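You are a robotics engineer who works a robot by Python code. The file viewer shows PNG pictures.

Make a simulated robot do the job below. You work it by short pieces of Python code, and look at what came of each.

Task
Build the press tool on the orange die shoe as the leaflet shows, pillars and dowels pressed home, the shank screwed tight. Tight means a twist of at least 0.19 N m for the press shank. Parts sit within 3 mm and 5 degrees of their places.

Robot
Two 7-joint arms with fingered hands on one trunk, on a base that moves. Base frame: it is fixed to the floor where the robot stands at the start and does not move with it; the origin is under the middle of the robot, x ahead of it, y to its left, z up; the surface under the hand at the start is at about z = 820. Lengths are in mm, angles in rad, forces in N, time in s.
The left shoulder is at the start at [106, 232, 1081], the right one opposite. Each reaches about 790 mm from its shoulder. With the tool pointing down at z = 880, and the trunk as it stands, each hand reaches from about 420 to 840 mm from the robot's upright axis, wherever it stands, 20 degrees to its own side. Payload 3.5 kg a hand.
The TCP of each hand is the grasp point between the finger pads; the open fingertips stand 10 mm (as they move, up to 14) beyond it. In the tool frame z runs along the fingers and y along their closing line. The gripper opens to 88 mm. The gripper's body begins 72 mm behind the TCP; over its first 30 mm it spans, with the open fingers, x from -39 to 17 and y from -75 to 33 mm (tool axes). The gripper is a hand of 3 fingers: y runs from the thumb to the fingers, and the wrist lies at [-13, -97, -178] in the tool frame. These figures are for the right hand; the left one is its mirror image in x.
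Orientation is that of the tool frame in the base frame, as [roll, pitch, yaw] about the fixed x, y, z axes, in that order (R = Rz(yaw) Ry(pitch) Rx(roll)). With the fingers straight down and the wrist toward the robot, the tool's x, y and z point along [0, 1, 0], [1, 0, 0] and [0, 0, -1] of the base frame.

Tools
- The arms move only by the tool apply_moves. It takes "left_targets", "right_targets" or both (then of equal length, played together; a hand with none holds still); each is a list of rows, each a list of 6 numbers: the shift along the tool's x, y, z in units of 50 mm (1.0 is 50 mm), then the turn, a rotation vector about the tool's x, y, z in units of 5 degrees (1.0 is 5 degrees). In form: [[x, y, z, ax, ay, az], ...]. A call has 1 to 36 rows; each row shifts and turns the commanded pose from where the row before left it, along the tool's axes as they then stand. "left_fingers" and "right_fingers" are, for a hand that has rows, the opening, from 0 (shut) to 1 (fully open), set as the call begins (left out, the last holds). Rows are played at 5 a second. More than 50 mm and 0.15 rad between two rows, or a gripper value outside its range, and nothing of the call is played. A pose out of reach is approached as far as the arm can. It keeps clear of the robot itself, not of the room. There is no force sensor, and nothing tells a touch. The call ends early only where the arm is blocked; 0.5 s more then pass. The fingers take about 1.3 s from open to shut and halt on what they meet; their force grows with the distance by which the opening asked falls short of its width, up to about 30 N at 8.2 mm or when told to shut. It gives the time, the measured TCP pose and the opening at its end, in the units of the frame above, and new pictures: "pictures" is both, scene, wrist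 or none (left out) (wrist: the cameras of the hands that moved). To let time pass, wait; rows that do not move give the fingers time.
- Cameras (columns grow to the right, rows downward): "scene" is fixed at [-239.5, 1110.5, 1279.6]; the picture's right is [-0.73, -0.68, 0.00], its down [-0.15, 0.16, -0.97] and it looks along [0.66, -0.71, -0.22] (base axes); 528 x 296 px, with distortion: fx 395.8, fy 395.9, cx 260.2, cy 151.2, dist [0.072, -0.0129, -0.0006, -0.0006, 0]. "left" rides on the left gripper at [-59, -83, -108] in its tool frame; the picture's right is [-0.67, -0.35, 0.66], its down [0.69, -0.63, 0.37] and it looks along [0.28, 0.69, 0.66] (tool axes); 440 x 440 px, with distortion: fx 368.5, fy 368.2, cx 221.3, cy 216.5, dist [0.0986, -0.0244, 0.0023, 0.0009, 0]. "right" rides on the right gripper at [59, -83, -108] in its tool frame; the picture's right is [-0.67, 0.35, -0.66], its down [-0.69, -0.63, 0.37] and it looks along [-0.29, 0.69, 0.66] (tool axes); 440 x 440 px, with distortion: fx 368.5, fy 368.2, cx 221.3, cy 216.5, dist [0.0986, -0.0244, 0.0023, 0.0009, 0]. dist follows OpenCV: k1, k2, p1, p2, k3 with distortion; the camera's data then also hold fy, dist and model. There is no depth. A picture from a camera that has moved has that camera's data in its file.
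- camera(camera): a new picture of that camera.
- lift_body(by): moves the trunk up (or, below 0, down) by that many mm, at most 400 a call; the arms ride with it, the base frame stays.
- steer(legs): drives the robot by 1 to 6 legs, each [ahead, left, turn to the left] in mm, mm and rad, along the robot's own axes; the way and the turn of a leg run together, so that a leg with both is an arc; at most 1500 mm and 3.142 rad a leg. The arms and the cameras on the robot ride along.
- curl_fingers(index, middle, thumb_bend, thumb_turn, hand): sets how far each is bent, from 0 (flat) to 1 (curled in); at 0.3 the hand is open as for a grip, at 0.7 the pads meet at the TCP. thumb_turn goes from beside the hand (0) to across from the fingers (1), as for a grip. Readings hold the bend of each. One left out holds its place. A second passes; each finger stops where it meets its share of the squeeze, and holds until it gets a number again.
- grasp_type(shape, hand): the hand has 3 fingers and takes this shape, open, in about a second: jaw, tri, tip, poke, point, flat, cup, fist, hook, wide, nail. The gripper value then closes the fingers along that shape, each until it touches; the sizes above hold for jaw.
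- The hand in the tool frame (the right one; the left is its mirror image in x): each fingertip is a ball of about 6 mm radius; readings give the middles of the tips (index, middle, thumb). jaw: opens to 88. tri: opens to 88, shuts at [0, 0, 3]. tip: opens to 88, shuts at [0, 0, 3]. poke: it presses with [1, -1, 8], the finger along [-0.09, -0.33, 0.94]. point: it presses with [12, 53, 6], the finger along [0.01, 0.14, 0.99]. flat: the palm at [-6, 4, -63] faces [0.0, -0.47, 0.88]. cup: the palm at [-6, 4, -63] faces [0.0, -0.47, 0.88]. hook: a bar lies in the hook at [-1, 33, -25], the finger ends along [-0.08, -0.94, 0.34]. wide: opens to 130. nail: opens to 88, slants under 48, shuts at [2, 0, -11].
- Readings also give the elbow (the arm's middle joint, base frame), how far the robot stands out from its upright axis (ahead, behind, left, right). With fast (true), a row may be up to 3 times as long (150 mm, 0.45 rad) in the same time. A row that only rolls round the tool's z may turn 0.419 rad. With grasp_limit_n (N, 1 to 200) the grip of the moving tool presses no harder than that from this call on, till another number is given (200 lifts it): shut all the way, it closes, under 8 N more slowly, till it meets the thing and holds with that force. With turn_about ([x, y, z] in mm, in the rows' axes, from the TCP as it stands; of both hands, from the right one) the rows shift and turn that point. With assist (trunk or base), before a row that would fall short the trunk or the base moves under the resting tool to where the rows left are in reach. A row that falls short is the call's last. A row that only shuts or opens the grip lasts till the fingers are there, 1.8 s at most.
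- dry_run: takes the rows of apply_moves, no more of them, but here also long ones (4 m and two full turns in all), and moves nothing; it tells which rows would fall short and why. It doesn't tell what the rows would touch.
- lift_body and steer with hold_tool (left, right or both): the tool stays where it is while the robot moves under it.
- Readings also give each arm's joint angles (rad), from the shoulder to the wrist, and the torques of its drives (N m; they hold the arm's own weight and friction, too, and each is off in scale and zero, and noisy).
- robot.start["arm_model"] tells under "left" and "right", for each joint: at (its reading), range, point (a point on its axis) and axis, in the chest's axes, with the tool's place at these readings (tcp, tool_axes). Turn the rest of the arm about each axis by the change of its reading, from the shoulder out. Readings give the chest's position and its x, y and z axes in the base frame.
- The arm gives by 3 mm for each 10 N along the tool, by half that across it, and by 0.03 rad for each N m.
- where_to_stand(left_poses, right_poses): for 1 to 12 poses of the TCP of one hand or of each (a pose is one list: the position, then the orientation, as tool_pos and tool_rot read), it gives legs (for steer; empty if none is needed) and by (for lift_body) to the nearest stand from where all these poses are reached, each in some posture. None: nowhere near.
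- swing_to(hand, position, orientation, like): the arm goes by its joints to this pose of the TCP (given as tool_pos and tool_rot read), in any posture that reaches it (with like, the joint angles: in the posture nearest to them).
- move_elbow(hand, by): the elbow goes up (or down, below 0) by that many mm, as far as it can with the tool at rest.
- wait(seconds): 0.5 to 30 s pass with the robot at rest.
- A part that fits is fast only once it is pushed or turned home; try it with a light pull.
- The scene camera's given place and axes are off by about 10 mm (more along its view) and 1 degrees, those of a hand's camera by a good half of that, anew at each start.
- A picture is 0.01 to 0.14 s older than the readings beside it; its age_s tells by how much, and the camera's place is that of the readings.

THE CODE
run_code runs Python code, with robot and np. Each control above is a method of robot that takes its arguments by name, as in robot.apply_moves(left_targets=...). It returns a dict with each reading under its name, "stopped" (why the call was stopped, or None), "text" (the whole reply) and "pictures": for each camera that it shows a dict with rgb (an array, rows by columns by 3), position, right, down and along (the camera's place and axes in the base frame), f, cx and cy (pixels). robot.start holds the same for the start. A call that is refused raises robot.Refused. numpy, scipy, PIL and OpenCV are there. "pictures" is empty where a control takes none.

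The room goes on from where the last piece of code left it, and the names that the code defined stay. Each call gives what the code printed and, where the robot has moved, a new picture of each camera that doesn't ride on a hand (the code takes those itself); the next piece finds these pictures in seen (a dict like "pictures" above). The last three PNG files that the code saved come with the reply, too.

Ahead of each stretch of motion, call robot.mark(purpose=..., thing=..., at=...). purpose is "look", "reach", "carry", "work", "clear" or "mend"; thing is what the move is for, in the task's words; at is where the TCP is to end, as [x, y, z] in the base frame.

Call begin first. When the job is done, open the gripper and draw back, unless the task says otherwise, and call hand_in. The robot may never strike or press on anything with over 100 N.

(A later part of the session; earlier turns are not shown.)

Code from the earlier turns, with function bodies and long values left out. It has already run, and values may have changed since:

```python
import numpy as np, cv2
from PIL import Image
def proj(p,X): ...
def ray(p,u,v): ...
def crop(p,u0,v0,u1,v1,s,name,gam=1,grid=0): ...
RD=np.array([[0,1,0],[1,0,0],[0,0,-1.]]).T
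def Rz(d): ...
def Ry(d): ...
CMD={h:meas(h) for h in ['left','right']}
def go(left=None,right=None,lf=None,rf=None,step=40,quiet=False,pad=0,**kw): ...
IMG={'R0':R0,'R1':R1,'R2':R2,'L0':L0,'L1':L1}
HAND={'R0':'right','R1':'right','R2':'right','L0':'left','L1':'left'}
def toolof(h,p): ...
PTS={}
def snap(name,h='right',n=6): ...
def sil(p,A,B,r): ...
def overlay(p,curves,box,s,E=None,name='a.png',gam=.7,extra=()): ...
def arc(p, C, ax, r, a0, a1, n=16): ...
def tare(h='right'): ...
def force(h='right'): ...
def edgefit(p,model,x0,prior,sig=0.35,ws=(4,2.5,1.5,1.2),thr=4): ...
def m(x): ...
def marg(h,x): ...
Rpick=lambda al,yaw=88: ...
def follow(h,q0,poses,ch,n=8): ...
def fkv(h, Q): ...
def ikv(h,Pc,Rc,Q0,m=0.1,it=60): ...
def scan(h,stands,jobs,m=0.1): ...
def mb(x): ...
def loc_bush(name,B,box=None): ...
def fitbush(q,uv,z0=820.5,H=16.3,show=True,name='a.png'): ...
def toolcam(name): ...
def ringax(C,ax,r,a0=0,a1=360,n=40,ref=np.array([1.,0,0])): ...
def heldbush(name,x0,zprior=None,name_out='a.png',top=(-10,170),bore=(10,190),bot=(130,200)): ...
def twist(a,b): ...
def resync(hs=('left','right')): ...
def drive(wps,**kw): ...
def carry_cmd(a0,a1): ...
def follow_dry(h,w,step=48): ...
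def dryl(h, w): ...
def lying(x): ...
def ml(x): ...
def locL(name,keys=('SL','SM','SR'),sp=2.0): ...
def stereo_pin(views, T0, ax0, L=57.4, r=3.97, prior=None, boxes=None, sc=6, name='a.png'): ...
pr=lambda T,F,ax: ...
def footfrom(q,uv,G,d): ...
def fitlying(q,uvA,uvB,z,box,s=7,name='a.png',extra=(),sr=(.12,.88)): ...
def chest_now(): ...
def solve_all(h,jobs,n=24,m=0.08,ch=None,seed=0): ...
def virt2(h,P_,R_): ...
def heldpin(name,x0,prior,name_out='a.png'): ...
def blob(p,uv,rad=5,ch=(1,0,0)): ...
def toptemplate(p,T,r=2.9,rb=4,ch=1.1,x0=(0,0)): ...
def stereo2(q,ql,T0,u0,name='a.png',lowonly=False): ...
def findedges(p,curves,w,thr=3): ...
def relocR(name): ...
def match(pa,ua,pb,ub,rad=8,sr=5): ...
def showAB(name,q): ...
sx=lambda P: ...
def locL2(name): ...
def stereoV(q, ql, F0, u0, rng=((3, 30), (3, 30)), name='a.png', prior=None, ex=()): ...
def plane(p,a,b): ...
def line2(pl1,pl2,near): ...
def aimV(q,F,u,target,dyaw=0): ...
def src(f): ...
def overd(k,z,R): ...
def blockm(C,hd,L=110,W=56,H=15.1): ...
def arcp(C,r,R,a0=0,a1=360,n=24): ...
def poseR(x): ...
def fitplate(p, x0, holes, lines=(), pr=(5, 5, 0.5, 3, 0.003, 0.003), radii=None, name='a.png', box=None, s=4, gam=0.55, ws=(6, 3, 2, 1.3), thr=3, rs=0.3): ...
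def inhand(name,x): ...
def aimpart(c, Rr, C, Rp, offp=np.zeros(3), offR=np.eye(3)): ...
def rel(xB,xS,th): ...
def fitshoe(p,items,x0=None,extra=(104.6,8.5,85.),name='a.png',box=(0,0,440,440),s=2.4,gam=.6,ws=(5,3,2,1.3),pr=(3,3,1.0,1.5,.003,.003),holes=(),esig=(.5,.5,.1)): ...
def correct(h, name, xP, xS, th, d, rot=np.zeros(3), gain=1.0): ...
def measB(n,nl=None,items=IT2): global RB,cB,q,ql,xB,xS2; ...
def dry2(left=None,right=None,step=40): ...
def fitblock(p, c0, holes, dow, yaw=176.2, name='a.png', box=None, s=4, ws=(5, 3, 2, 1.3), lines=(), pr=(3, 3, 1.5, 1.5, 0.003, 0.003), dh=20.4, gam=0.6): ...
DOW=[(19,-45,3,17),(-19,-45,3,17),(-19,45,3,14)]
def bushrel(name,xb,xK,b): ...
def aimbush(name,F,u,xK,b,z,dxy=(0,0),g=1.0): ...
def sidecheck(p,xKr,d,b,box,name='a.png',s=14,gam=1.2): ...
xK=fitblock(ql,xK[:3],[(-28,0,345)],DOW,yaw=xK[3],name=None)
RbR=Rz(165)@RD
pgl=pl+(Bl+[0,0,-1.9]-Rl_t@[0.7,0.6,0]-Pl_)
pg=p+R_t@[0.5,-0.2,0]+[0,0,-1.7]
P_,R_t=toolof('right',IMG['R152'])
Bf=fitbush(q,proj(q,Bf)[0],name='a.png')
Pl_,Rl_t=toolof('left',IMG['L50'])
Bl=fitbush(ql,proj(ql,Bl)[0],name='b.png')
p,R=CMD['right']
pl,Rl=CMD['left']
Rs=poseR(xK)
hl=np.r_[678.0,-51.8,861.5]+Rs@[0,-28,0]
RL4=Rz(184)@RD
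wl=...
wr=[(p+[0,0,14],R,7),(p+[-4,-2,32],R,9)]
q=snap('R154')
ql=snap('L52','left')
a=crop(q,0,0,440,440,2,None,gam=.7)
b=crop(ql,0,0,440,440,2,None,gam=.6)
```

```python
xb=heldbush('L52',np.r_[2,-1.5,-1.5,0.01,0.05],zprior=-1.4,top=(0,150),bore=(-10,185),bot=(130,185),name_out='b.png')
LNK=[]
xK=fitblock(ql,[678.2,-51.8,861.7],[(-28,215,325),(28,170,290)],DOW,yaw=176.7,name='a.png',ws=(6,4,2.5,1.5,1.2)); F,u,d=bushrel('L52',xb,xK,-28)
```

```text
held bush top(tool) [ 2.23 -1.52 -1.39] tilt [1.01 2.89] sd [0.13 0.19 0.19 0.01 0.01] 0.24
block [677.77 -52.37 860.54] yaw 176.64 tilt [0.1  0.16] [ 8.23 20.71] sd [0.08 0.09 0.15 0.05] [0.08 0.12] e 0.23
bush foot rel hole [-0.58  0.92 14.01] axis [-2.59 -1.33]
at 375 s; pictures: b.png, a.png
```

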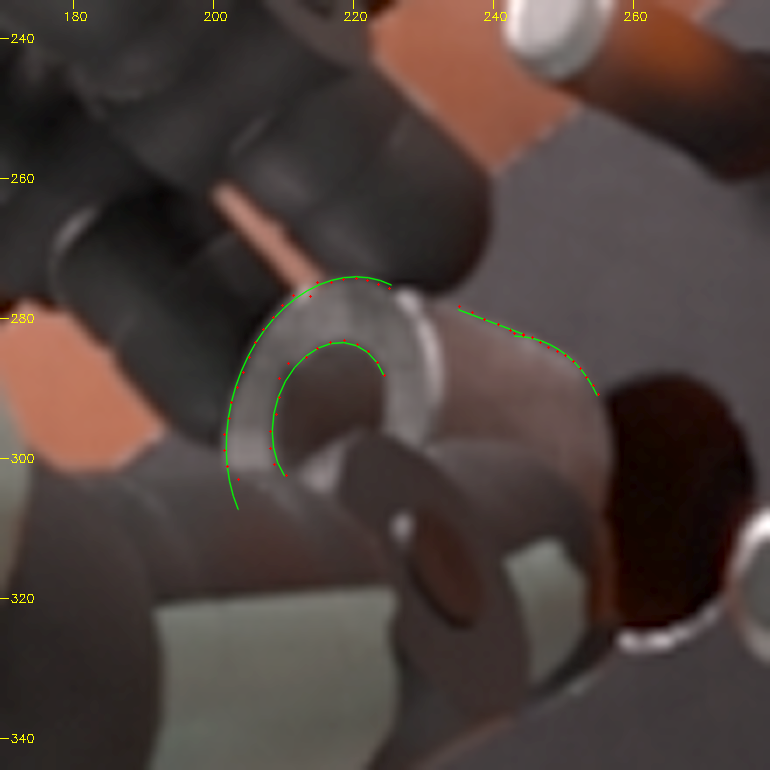

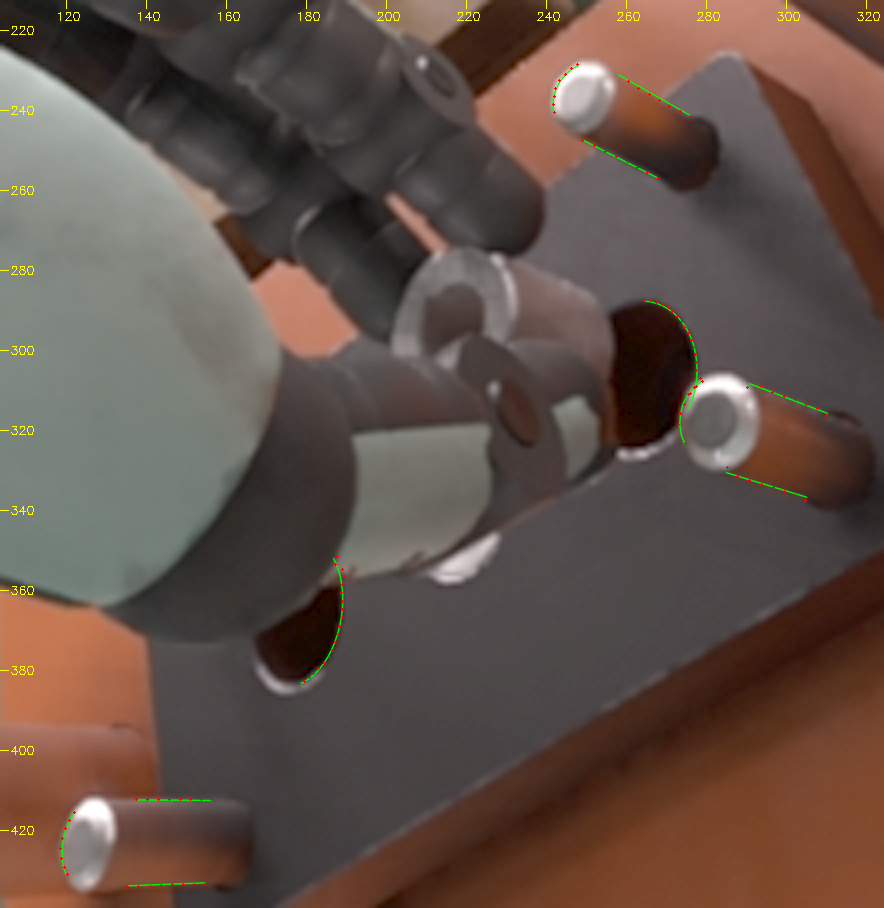

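```python
pn,Rn=aimbush('L52',F,u,xK,-28,1.5,g=0.9)
go(left=[(pn+[0,0,5],Rn,5),(pn,Rn,2.5)]); tare('left')
ql=snap('L53','left'); q=snap('R155')
xb=heldbush('L53',xb,zprior=-1.4,top=(0,150),bore=(-10,185),bot=(130,185),name_out='b.png')
xK=fitblock(ql,xK[:3],[(28,170,290)],DOW,yaw=xK[3],name='a.png',lines=[((-28,-50,0),(-28,20,0))],ws=(6,4,2.5,1.5,1.2)); F,u,d=bushrel('L53',xb,xK,-28)
```

```text
left t 376.4 pos [678.4 -21.7 877.7] err [-0.06 -1.15  3.68] deg [ 0.32 -0.12  0.04] w 11.0 q [ 1.77  0.11 -1.07  0.74  1.28 -1.67  1.72]
["left joints allow a turn about the tool's z of: [1.396, -0.175]"]
L53 tool [676.86 -21.69 876.52] err [-1.6  -1.14  2.5 ] [ 0.3  -0.05  0.05] tips [[-5.2, 8.9, 2.7], [9.5, 10.0, 3.2], [0.3, -12.8, 2.0]]
R155 tool [989.25  81.82 867.61] err [-1.76  0.11  2.36] [ 0.11  0.12 -0.29] tips [[5.3, 11.2, 3.4], [-9.6, 9.9, 3.1], [-0.2, -12.0, 1.7]]
held bush top(tool) [ 2.54 -0.84 -1.37] tilt [ 0.6  -0.03] sd [0.15 0.2  0.19 0.01 0.01] 0.2
block [678.04 -51.8  859.97] yaw 176.57 tilt [0.12 0.1 ] [ 8.01 21.38] sd [0.07 0.08 0.18 0.04] [0.07 0.12] e 0.18
bush foot rel hole [1.19 0.19 1.87] axis [2.57 0.81]
at 376 s; pictures: scene, b.png, a.png
```

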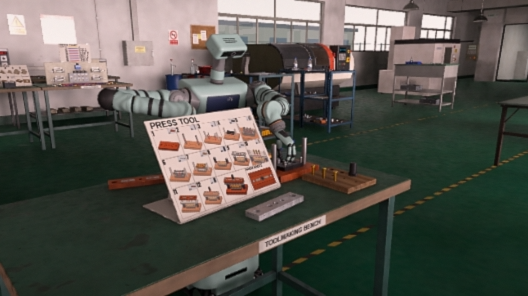

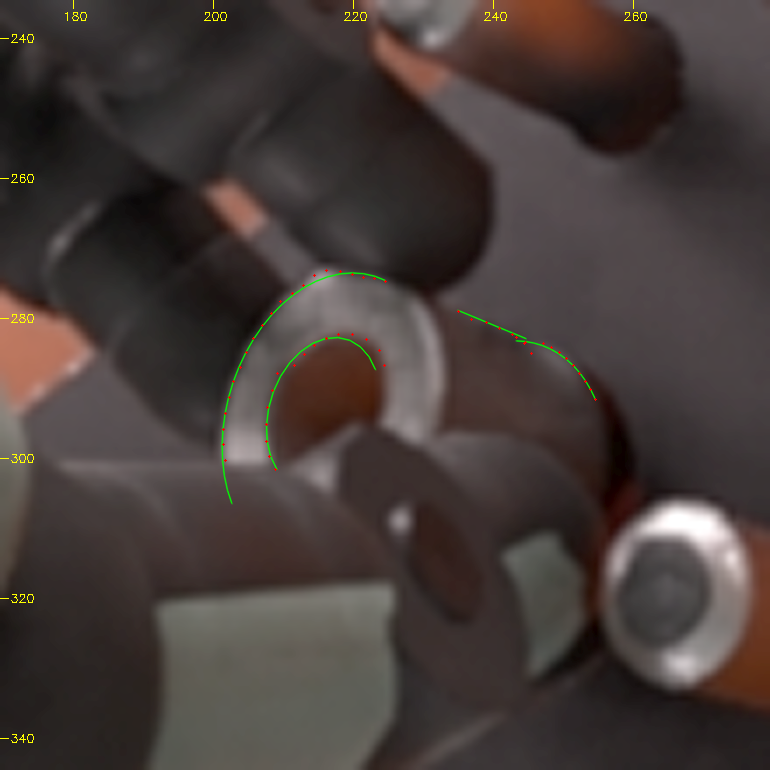

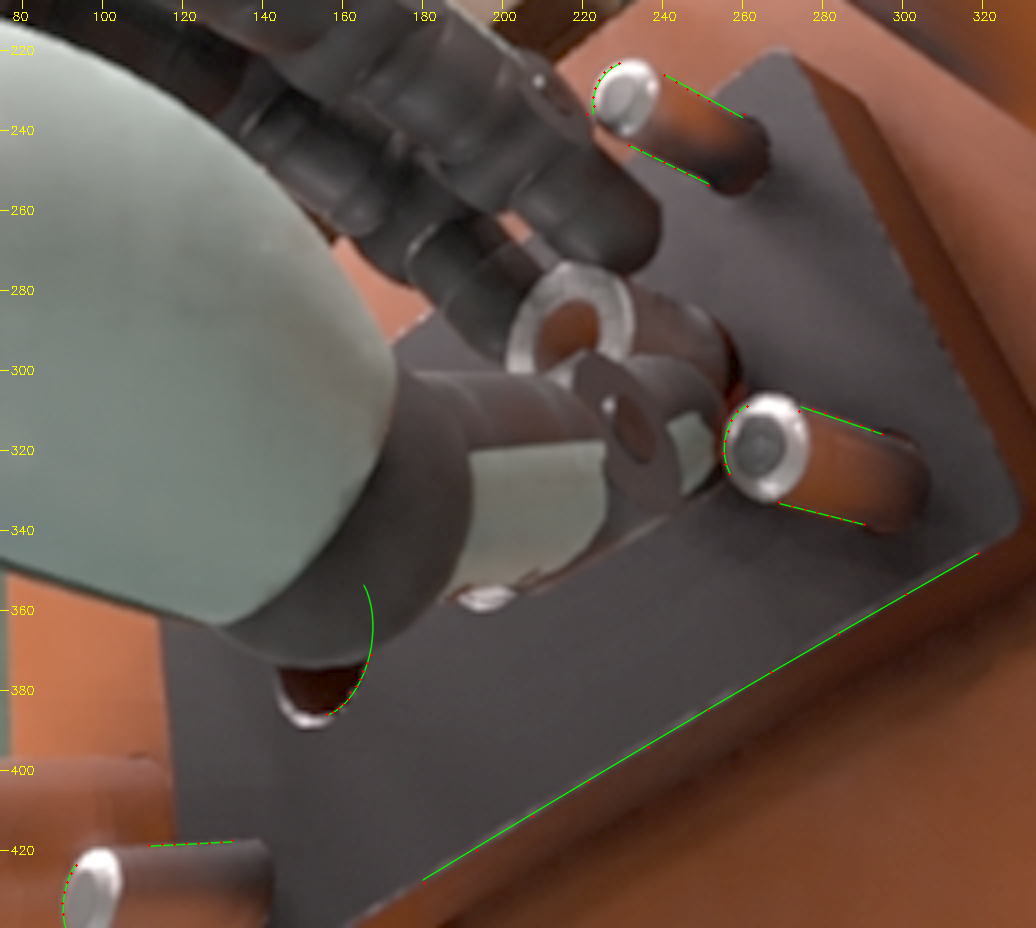

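```python
p,R=CMD['left']; Rs=poseR(xK)
go(left=[(p+Rs@[-1.15,-0.15,-1.2],R,0.9)]); force('left')
ql=snap('L54','left'); q=snap('R156')
xb=heldbush('L54',xb,zprior=-1.4,top=(0,150),bore=(-10,185),bot=(130,185),name_out=None)
def fitblock(p,c0,holes,dow,yaw=176.2,name='a.png',box=None,s=4,ws=(5,3,2,1.3),lines=(),pr=(3,3,1.5,1.5,.003,.003),dh=20.5,gam=.6,es=(.1,.05)):
    x0=np.r_[c0,yaw,0,0,8.15,dh]
    def m(x):
        R=poseR(x); C=x[:3]; up=R[:,2]; out=[arcp(C+R@[0,h[0],0],x[6],R,*h[1:3],20) for h in holes]
        for a,b,z0,z1 in dow:
            B=C+R@[a,b,0]; out+=[B+o+np.linspace(z0,z1,8)[:,None]*up for o in sil(p,B,B+up*20,4)]+[arc(p,B+up*(x[7]-0.3),up,3.7,130,230,8)]
        return out+[C+np.linspace(np.array(a,float),np.array(b,float),10)@R.T for a,b in lines]
    x,sd,E,e=edgefit(p,m,x0,lambda x:np.r_[(x[:6]-x0[:6])/np.array(pr),(x[6:]-x0[6:])/np.array(es)],ws=ws,thr=3)
    print('block',x[:3],'yaw %.2f'%x[3],'tilt',np.degrees(x[4:6]),x[6:],'sd',sd[:4].round(2),np.degrees(sd[4:6]).round(2),'e %.2f'%e)
    U=proj(p,np.vstack(m(x)))
    if box is None: box=(max(0,int(U[:,0].min())-15),max(0,int(U[:,1].min())-15),min(440,int(U[:,0].max())+15),min(440,int(U[:,1].max())+15))
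    if name: overlay(p,m(x),box,s,E,name=name,gam=gam)
    return x
xK=fitblock(ql,xK[:3],[],DOW,yaw=xK[3],name=None,ws=(6,4,2.5,1.5,1.2)); F,u,d=bushrel('L54',xb,xK,-28)
overlay(ql,[arcp(F,8,Rs)],(190,250,280,340),9,name='a.png',extra=[arcp(xK[:3]+Rs@[0,-28,0],8.15,Rs)],gam=.5); crop(ql,190,250,280,340,9,'b.png',gam=.5);
```

```text
left t 377.3 pos [678.4 -20.  876.6] err [-1.22  0.46  3.78] deg [ 0.25 -0.01  0.1 ] w 11.1 q [ 1.76  0.11 -1.07  0.74  1.28 -1.67  1.73]
["left joints allow a turn about the tool's z of: [1.396, -0.175]"]
force on thing ~ [ 0.2  0.6 -0.7] dtau [ 0.33 -1.37 -0.12 -0.58  0.11  0.07 -0.02]
L54 tool [678.72 -21.35 875.09] err [-0.9  -0.88  2.28] [ 0.28 -0.01 -0.01] tips [[-5.2, 8.9, 2.7], [9.5, 10.0, 3.2], [0.3, -12.8, 2.0]]
R156 tool [989.33  81.8  867.63] err [-1.68  0.09  2.38] [ 0.11  0.13 -0.28] tips [[5.3, 11.2, 3.4], [-10.7, 10.2, 3.7], [-0.2, -12.0, 1.7]]
held bush top(tool) [ 2.53 -0.83 -1.46] tilt [2.45 2.56] sd [0.15 0.2  0.19 0.01 0.01] 0.38
block [678.88 -51.83 860.29] yaw 176.50 tilt [-0.01  0.26] [ 8.15 20.5 ] sd [0.08 0.09 0.12 0.05] [0.07 0.12] e 0.19
bush foot rel hole [0.91 0.38 0.25] axis [ 0.36 -1.24]
at 377 s; pictures: scene, a.png, b.png
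```

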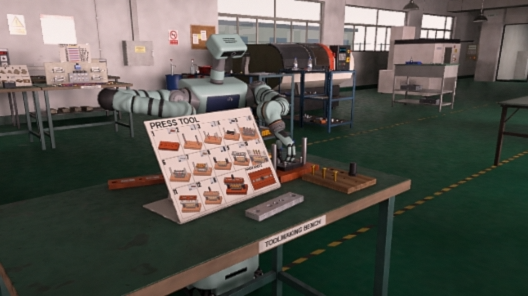

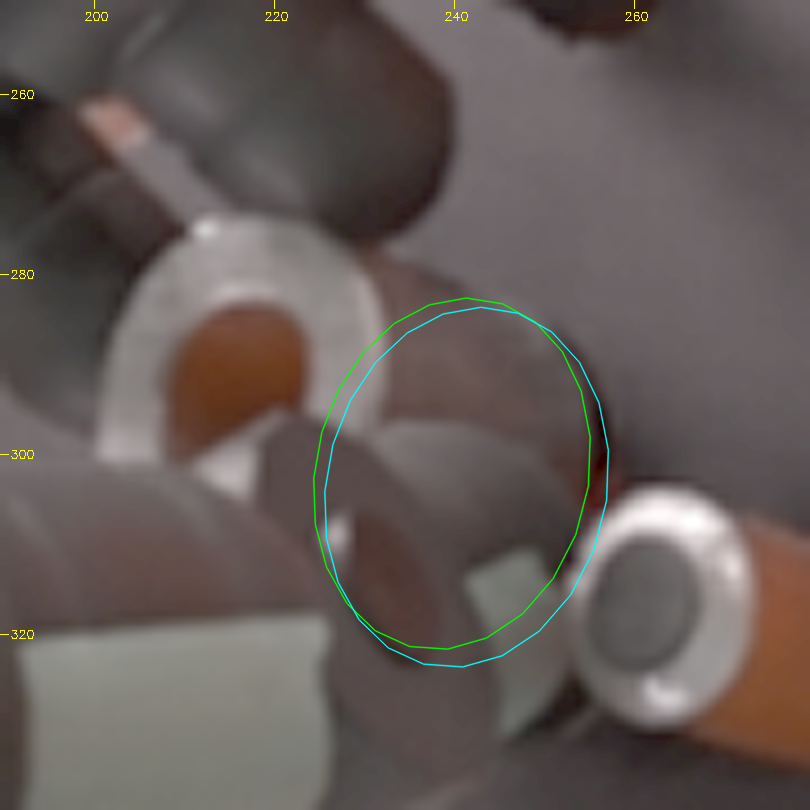

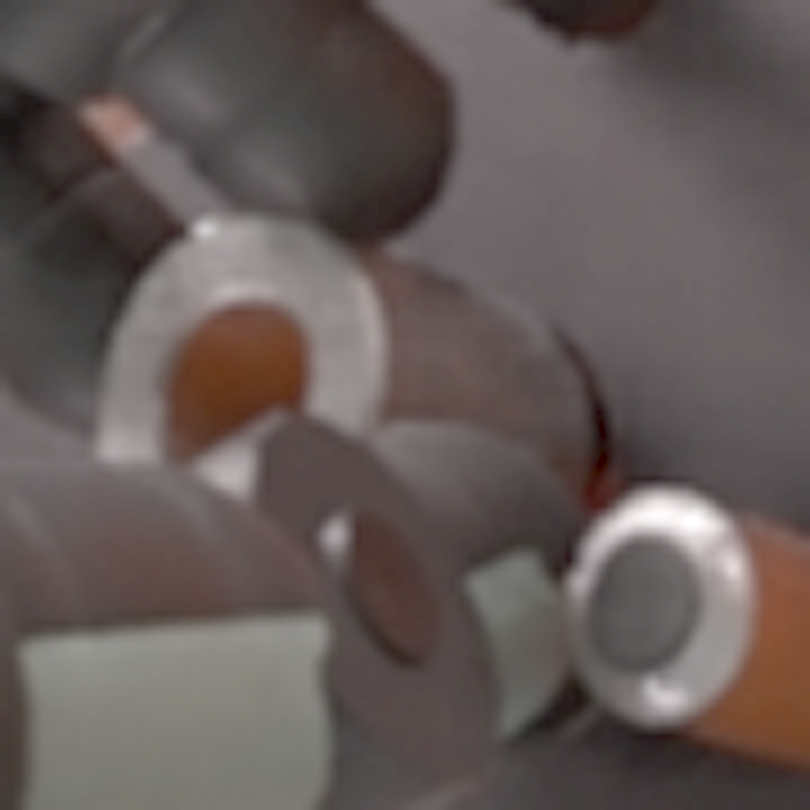

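```python
p,R=CMD['left']
go(left=[(p+Rs@[-0.75,-0.35,-0.3],R,0.9),(p+Rs@[-0.85,-0.4,-2.0],R,0.9)]); force('left')
ql=snap('L55','left')
xb=heldbush('L55',xb,zprior=-1.4,top=(0,150),bore=(-10,185),bot=(130,140),name_out=None)
xK=fitblock(ql,xK[:3],[],DOW,yaw=xK[3],name=None,ws=(6,4,2.5,1.5,1.2)); F,u,d=bushrel('L55',xb,xK,-28)
a=overlay(ql,[arcp(F,8,Rs)],(190,250,280,340),8,name=None,extra=[arcp(xK[:3]+Rs@[0,-28,0],8.15,Rs)],gam=.5); b=crop(ql,190,250,280,340,8,None,gam=.5); Image.fromarray(np.hstack([a,b])).save('a.png')
```

```text
left t 378.3 pos [679.1 -22.4 873.2] err [-1.38 -2.29  2.38] deg [ 0.31 -0.01  0.1 ] w 11.1 q [ 1.76  0.12 -1.07  0.76  1.28 -1.67  1.74]
["left joints allow a turn about the tool's z of: [1.396, -0.175]"]
force on thing ~ [0.7 0.1 1.1] dtau [ 1.06 -0.8   0.14 -0.23  0.03 -0.02  0.04]
L55 tool [678.48 -22.84 872.79] err [-2.   -2.73  1.98] [ 0.22 -0.07  0.04] tips [[-5.2, 8.9, 2.7], [9.5, 10.0, 3.2], [0.3, -12.8, 2.0]]
held bush top(tool) [ 2.36 -1.2  -1.39] tilt [-0.39  3.96] sd [0.14 0.19 0.2  0.01 0.01] 0.19
block [677.46 -52.83 861.36] yaw 176.60 tilt [-0.03  0.22] [ 8.15 20.5 ] sd [0.08 0.09 0.11 0.04] [0.07 0.12] e 0.24
bush foot rel hole [-0.25 -0.15 -3.14] axis [-1.37  1.34]
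at 378 s; pictures: scene, a.png
```

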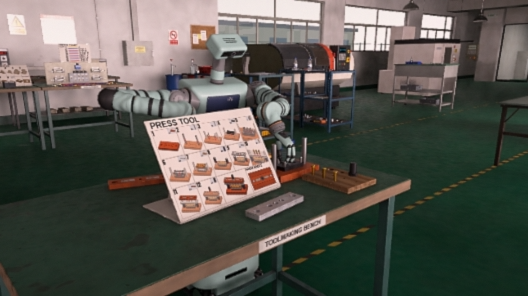

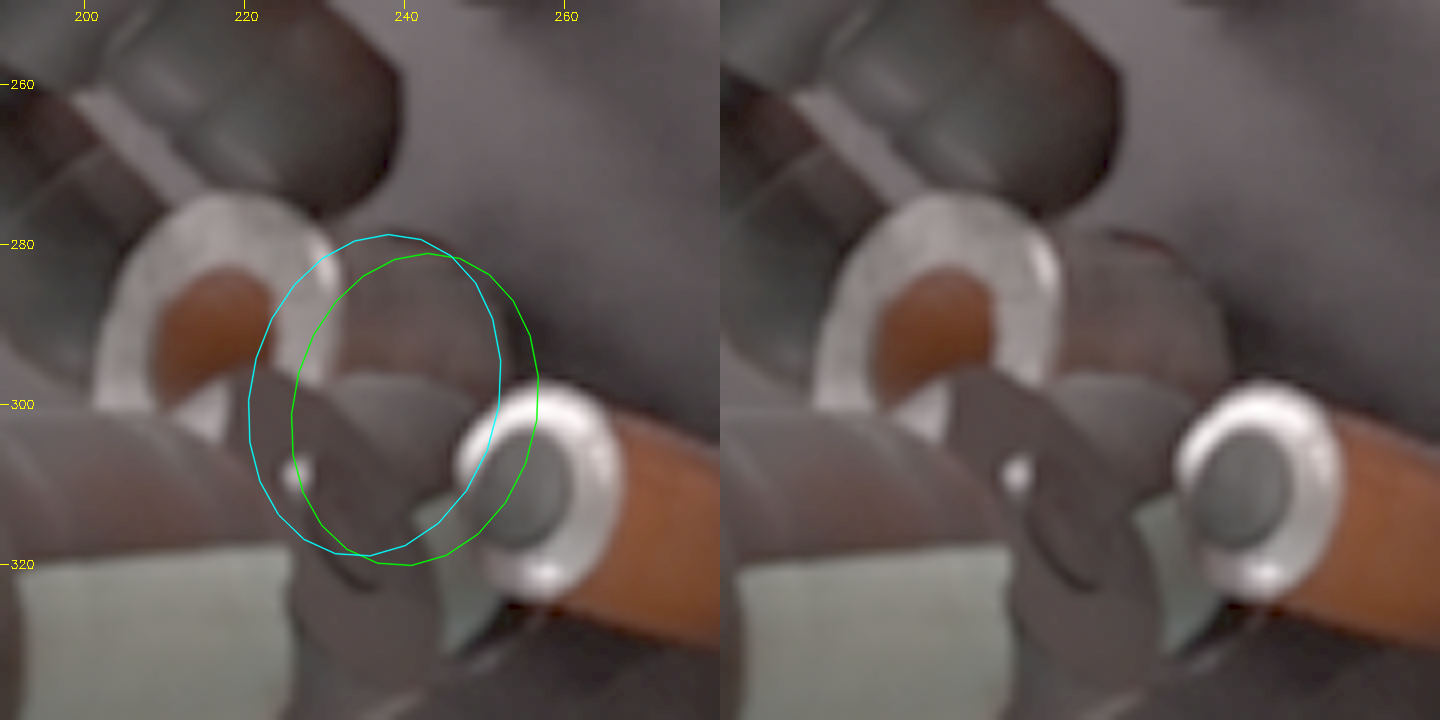

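```python
p,R=CMD['left']
robot.mark(purpose="clear",thing="bush",at=[679,-24,900])
go(left=[(p,R),(p,R)],lf=0.25,quiet=True)
ql=snap('L56','left'); crop(ql,170,220,310,360,6,'a.png',gam=.55)
G2=np.array([835,-169.5,828.2]); Cs=(PTS['G1']+G2)/2
Rg=Rz(217.5)@RD
wl=[(p+[0,-1,25],R,13),((725,-45,915),Rz(190)@RD),((790,-115,895),Rz(212)@RD),(np.r_[Cs[:2],866],Rg,20),(np.r_[Cs[:2],829],Rg,20)]
print(dry2(wl))
```

```text
["left joints allow a turn about the tool's z of: [1.396, -0.175]"]
L56 tool [678.64 -22.72 873.11] err [-1.85 -2.61  2.29] [ 0.21 -0.05  0.02] tips [[-5.3, 16.9, 3.8], [9.8, 16.2, 2.1], [-0.7, -18.2, 2.4]]
(11, 'every row is in reach\nleft fingertips at the last pose, as now bent (base frame): [[791.0, -141.0, 828.0], [800.0, -153.0, 828.0], [822.0, -123.0, 829.0]]')
at 380 s; pictures: scene, a.png
```

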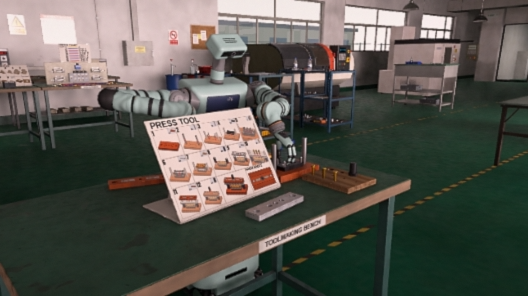

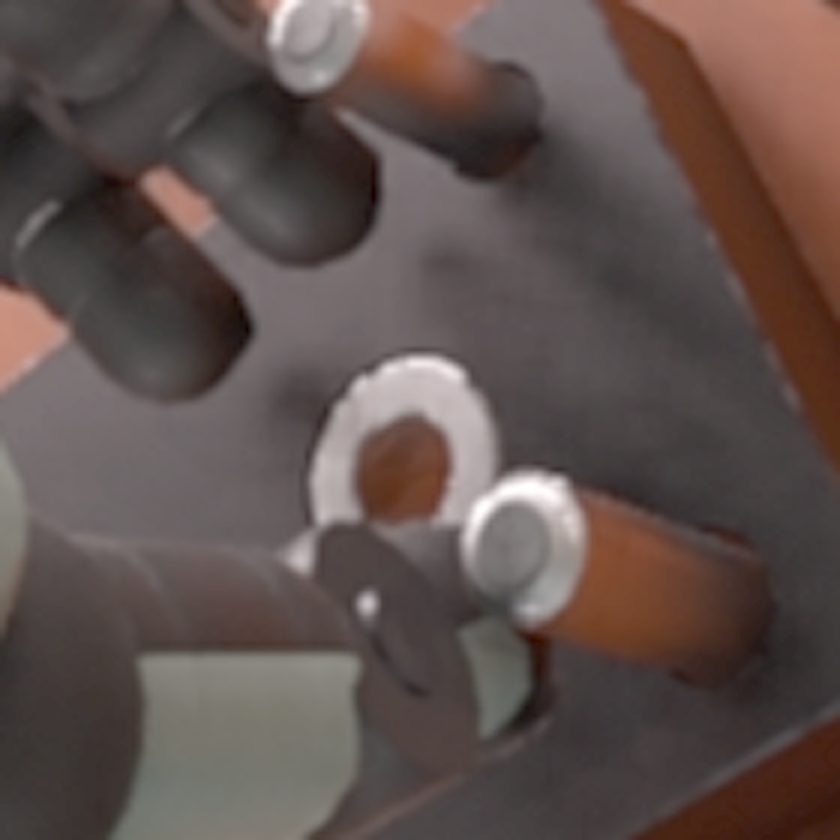

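```python
pl,Rl=CMD['left']; p,R=CMD['right']
RVW=Rz(105)@Ry(-15)@RD; PVW=np.array([680,-310,900.])
wl=[(pl+[0,-1,28],Rl,14),((725,-45,920),Rz(178)@RD),((765,-140,940),Rz(155)@Ry(-4)@RD),((740,-260,930),Rz(122)@Ry(-10)@RD),(PVW,RVW)]
RR3=Rz(168.5)@RD; hr=np.r_[678.8,-52.3,860.7]+Rz(176.2)@[0,28,0]
wr=[(p,R)]*4+[((960,60,900),Rz(211)@RD),((880,5,920),Rz(197)@RD),((780,-60,925),Rz(178)@RD),((hr[0]+14,hr[1]-2,910),RR3),(hr+[1,-3.4,25],RR3,12)]
print(dry2(wl,wr))
robot.mark(purpose="carry",thing="bush",at=[677,-82,875])
go(left=wl,right=wr)
q=snap('R157'); ql=snap('L57','left')
a=crop(q,0,0,440,440,2,None,gam=.6); b=crop(ql,140,0,360,220,4,None,gam=.6)
Image.fromarray(np.hstack([a,b])).save('a.png')
```

```text
(18, 'every row is in reach\nleft fingertips at the last pose, as now bent (base frame): [[680.0, -293.0, 903.0], [666.0, -297.0, 903.0], [684.0, -328.0, 895.0]]\nright fingertips at the last pose, as now bent (base frame): [[665.0, -85.0, 884.0], [669.0, -70.0, 884.0], [688.0, -85.0, 885.0]]')
left t 384.5 pos [ 679.7 -310.2  900.3] err [-0.3 -0.2  0.3] deg [ 0.29 -0.04  0.1 ] w 21.4 q [ 1.09  0.94 -0.44  1.39  2.13 -1.41 -0.34]
right t 384.5 pos [675.1 -80.8 887.3] err [-2.84  2.84  1.6 ] deg [ 0.09  0.13 -0.26] w 11.2 q [ 1.8   0.59 -1.38  1.31 -2.54  1.48 -2.29]
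["left joints allow a turn about the tool's z of: [1.222, -2.443]", "right joints allow a turn about the tool's z of: [1.047, -0.698]"]
R157 tool [673.97 -81.46 888.5 ] err [-3.98  2.18  2.8 ] [ 0.21  0.11 -0.16] tips [[5.3, 11.2, 3.4], [-8.1, 10.4, 3.0], [-0.2, -12.0, 1.7]]
L57 tool [ 677.12 -310.99  899.45] err [-2.88 -0.99 -0.55] [0.09 0.09 0.03] tips [[-5.3, 16.9, 3.8], [9.8, 16.2, 2.1], [-0.7, -18.2, 2.4]]
at 384 s; pictures: scene, a.png
```

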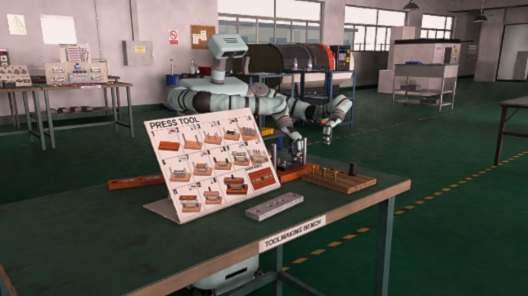

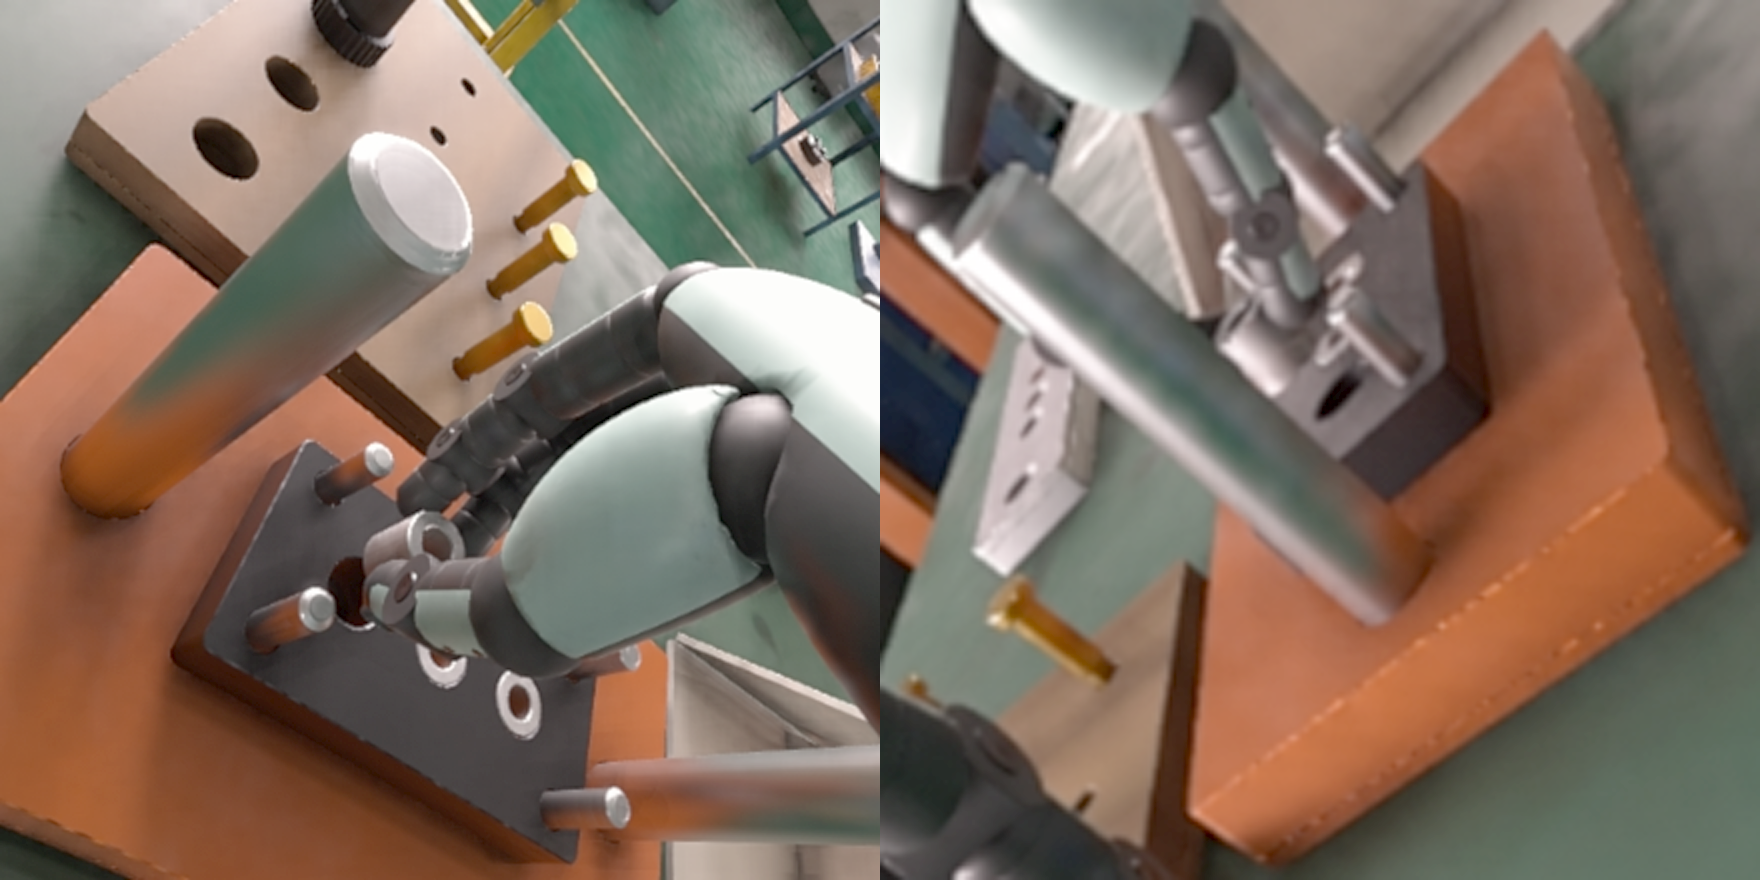

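```python
def heldbush2(name,x0,zprior=None,name_out='a.png',top=(0,150),bore=(-10,185),bot=(130,185)):
    p=toolcam(name); sg=1 if HAND[name]=='left' else -1
    up=np.array([0,0,-1.])
    def m(x):
        T=x[:3]; ax=np.array([x[3],x[4],1.]); ax/=np.linalg.norm(ax); B=T+ax*16.2
        ss=sil(p,B,T,8); o=ss[0] if ss[0][1]>ss[1][1] else ss[1]
        A=lambda a:(sg*a[0],sg*a[1])
        return [arc(p,T+ax*0.4,-ax,8,*A(top),24),arc(p,T,-ax,4.2,*A(bore),16),T+o+np.linspace(.45,.85,6)[:,None]*(B-T),arc(p,B-ax*0.5,-ax,8,*A(bot),12)]
    x,sd,E,e=edgefit(p,m,x0,lambda x:np.r_[(x[2]-(zprior if zprior is not None else x0[2]))/(0.2 if zprior is not None else 1.0),x[3:]/0.05],thr=3,ws=(3,2,1.5)); print('held bush top(tool)',x[:3],'tilt',np.degrees(x[3:]),'sd',sd.round(2),round(e,2))
    overlay(p,m(x),(160,225,270,335),7,E,name=name_out); return x
pc=toolcam('R157'); r=ray(pc,217.5,270.5); t0=pc['position']+r*(-2.2-pc['position'][2])/r[2]; print(t0)
xr=heldbush2('R157',np.r_[t0,0,0],zprior=-2.2,top=(-200,-50),bore=(-220,-40),bot=(-80,-10),name_out='b.png')
DOWR=[(19,45,3,17),(-19,45,3,17),(-19,-45,3,17)]
xK=fitblock(q,[678.8,-52.3,860.7],[(28,200,330)],DOWR,yaw=176.3,name='a.png',ws=(7,5,3,2,1.3)); F,u,d=bushrel('R157',xr,xK,28)
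```

```text
[-0.69  1.12 -2.2 ]
held bush top(tool) [-1.03  1.56 -2.1 ] tilt [-2.55 -6.23] sd [0.14 0.18 0.18 0.01 0.01] 0.37
block [678.09 -50.84 861.75] yaw 176.35 tilt [ 0.19 -0.1 ] [ 8.08 20.52] sd [0.08 0.11 0.14 0.05] [0.09 0.12] e 0.23
bush foot rel hole [ 1.76  1.02 13.07] axis [6.27 1.65]
at 384 s; pictures: b.png, a.png
```

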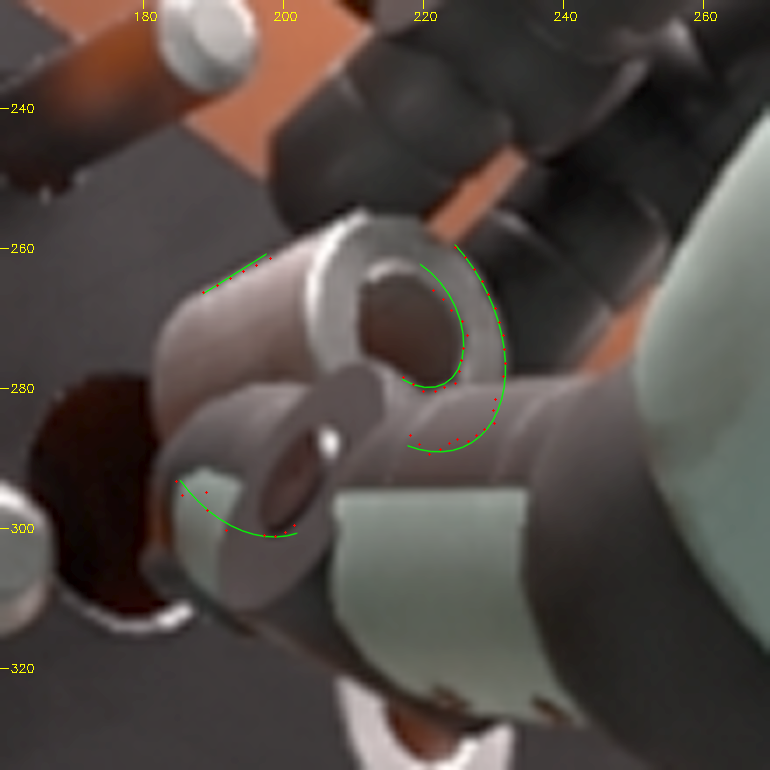

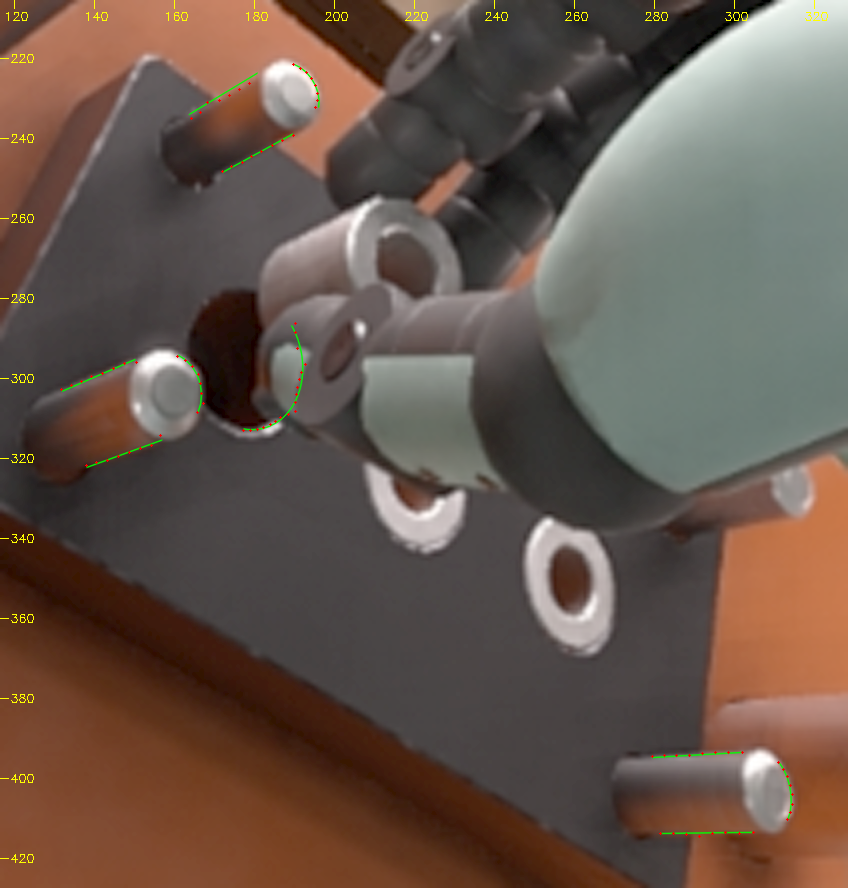

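```python
for zp in (None,-2.2):
    xr=heldbush2('R157',np.r_[t0,0,-0.05],zprior=zp,top=(0,200),bore=(20,220),bot=(5,80),name_out='b.png') if False else heldbush2('R157',np.r_[t0,0,-0.05],zprior=zp,top=(-5,-215+360+50),bore=(20,230),bot=(5,80),name_out='b.png')
xK=fitblock(q,xK[:3],[(28,20,130)],DOWR,yaw=176.3,name='a.png',ws=(3,2,1.3)); F,u,d=bushrel('R157',xr,xK,28)
xKl=fitblock(ql,[679,-49.4,861.3],[(28,0,345)],[(-19,45,3,17),(-19,-45,3,17)],yaw=176.3,name=None,ws=(4,3,2,1.3),pr=(2,.5,2,.4,.003,.003))
def sidecheck2(p,xKr,xK,F,u,b,box,name='c.png',s=14,gam=.7):
    Rs=poseR(xKr); R0=poseR(xK); Fr=xKr[:3]+Rs@R0.T@(F-xK[:3]); up=Rs@R0.T@u
    overlay(p,[ringax(Fr,up,8,0,360,30),ringax(Fr+16*up,up,8,0,360,30)]+[Fr+o+np.linspace(0,16,3)[:,None]*up for o in sil(p,Fr,Fr+up,8)],box,s,name=name,gam=gam,extra=[arcp(xKr[:3]+Rs@[0,b,0],8.15,Rs)])
sidecheck2(ql,xKl,xK,F,u,28,(210,60,275,120))
```

```text
held bush top(tool) [-1.96  1.2  -1.43] tilt [-0.47 -0.85] sd [0.22 0.39 0.45 0.01 0.01] 0.19
held bush top(tool) [-1.67  0.64 -2.08] tilt [-0.53 -0.66] sd [0.1  0.17 0.19 0.01 0.01] 0.2
block [678.05 -50.77 861.74] yaw 176.33 tilt [ 0.22 -0.05] [ 8.19 20.5 ] sd [0.08 0.11 0.14 0.05] [0.09 0.12] e 0.19
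bush foot rel hole [ 2.32  0.92 12.97] axis [0.56 0.4 ]
block [678.86 -49.6  860.16] yaw 176.26 tilt [-0.29 -0.08] [ 8.24 20.53] sd [0.12 0.48 0.18 0.08] [0.1  0.16] e 0.19
at 384 s; pictures: b.png, a.png, c.png
```

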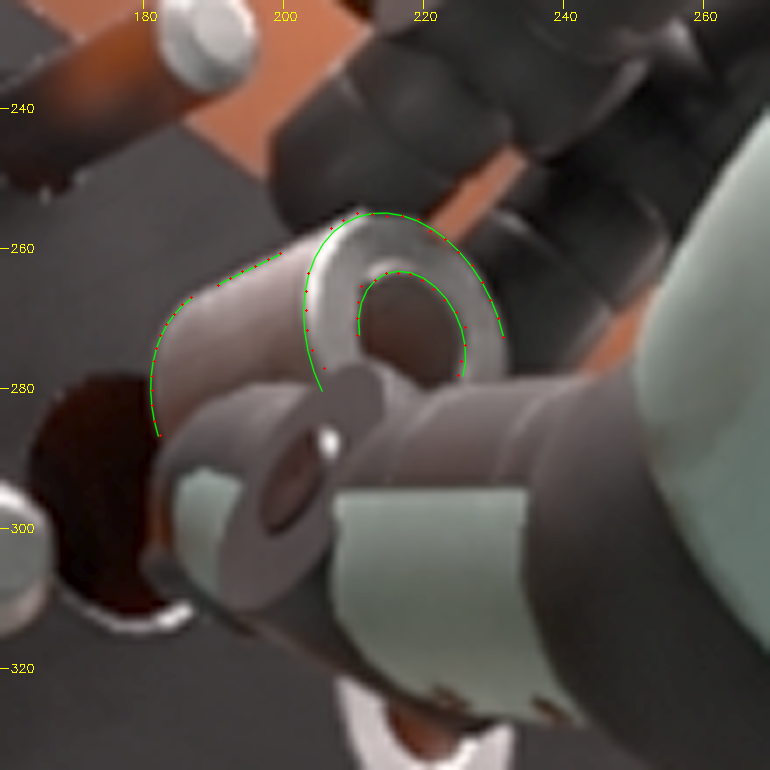

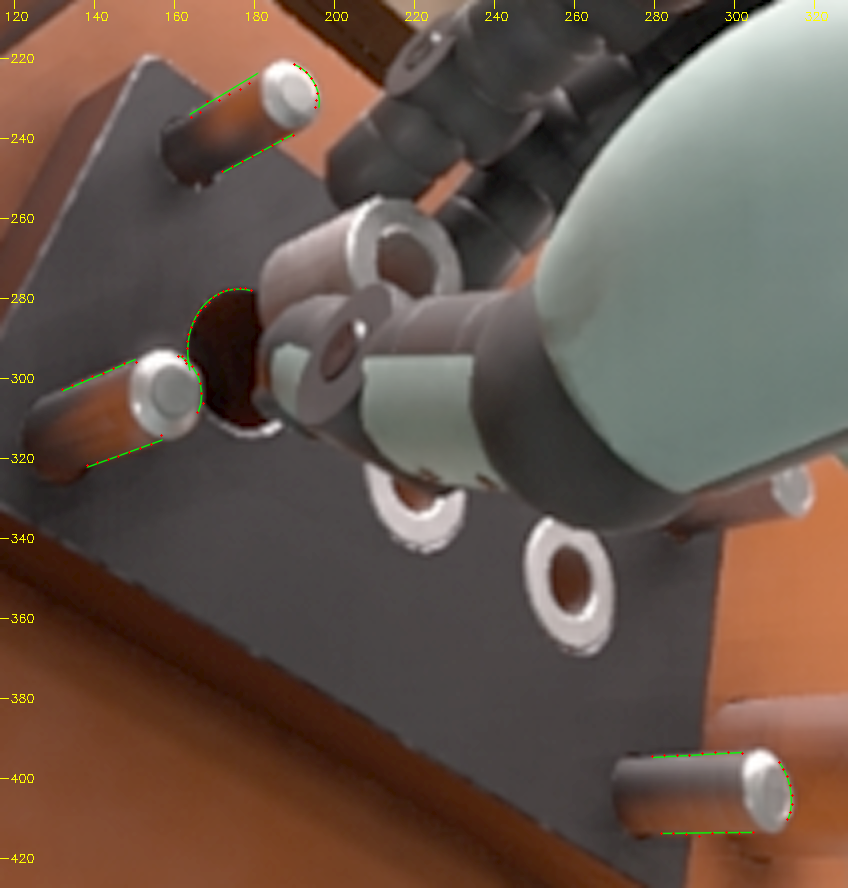

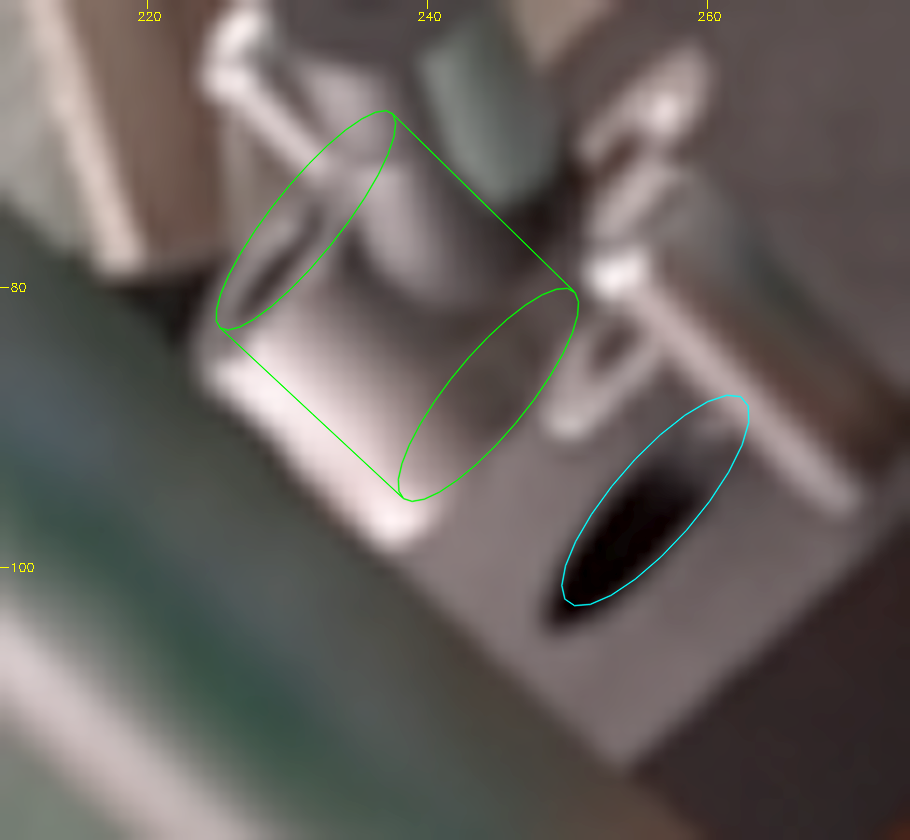

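```python
pn,Rn=aimbush('R157',F,u,xK,28,1.6,g=0.0)
go(right=[(pn+[0,0,5],Rn,5),(pn,Rn,2.5)]); tare()
def mb3(n,nl=None,bot=(5,80)):
    global q,ql,xr,xK,F,u,d
    q=snap(n)
    xr=heldbush2(n,xr,zprior=-1.9,top=(-5,195),bore=(20,230),bot=bot,name_out=None)
    xK=fitblock(q,xK[:3],[],DOWR,yaw=xK[3],name=None,ws=(6,4,2.5,1.5,1.2)); F,u,d=bushrel(n,xr,xK,28); Rs=poseR(xK)
    a=overlay(q,[arcp(F,8,Rs)],(160,235,250,325),7,name=None,extra=[arcp(xK[:3]+Rs@[0,28,0],8.15,Rs)],gam=.5); b=crop(q,160,235,250,325,7,None,gam=.5); ims=[a,b]
    if nl: ql=snap(nl,'left'); ims.append(crop(ql,220,60,283,123,10,None,gam=.6))
    Image.fromarray(np.hstack(ims)).save('a.png')
mb3('R158','L58')
```

```text
right t 385.5 pos [676.8 -81.8 874.6] err [-3.53  1.03  0.27] deg [ 0.09  0.13 -0.26] w 11.2 q [ 1.78  0.59 -1.39  1.32 -2.56  1.47 -2.27]
["right joints allow a turn about the tool's z of: [1.047, -0.698]"]
R158 tool [676.77 -82.14 874.67] err [-3.56  0.68  0.33] [ 0.13  0.08 -0.13] tips [[5.3, 11.2, 3.4], [-8.1, 10.4, 3.0], [-0.2, -12.0, 1.7]]
held bush top(tool) [-1.83  0.74 -1.79] tilt [-0.46  0.05] sd [0.1  0.18 0.19 0.01 0.01] 0.22
block [678.4  -51.57 859.97] yaw 176.26 tilt [0.28 0.06] [ 8.15 20.5 ] sd [0.08 0.12 0.13 0.06] [0.09 0.12] e 0.20
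bush foot rel hole [0.14 0.54 0.63] axis [0.01 0.31]
L58 tool [ 677.08 -311.1   899.48] err [-2.92 -1.1  -0.52] [0.09 0.11 0.03] tips [[-5.3, 16.9, 3.8], [9.8, 16.2, 2.1], [-0.7, -18.2, 2.4]]
at 386 s; pictures: scene, a.png
```

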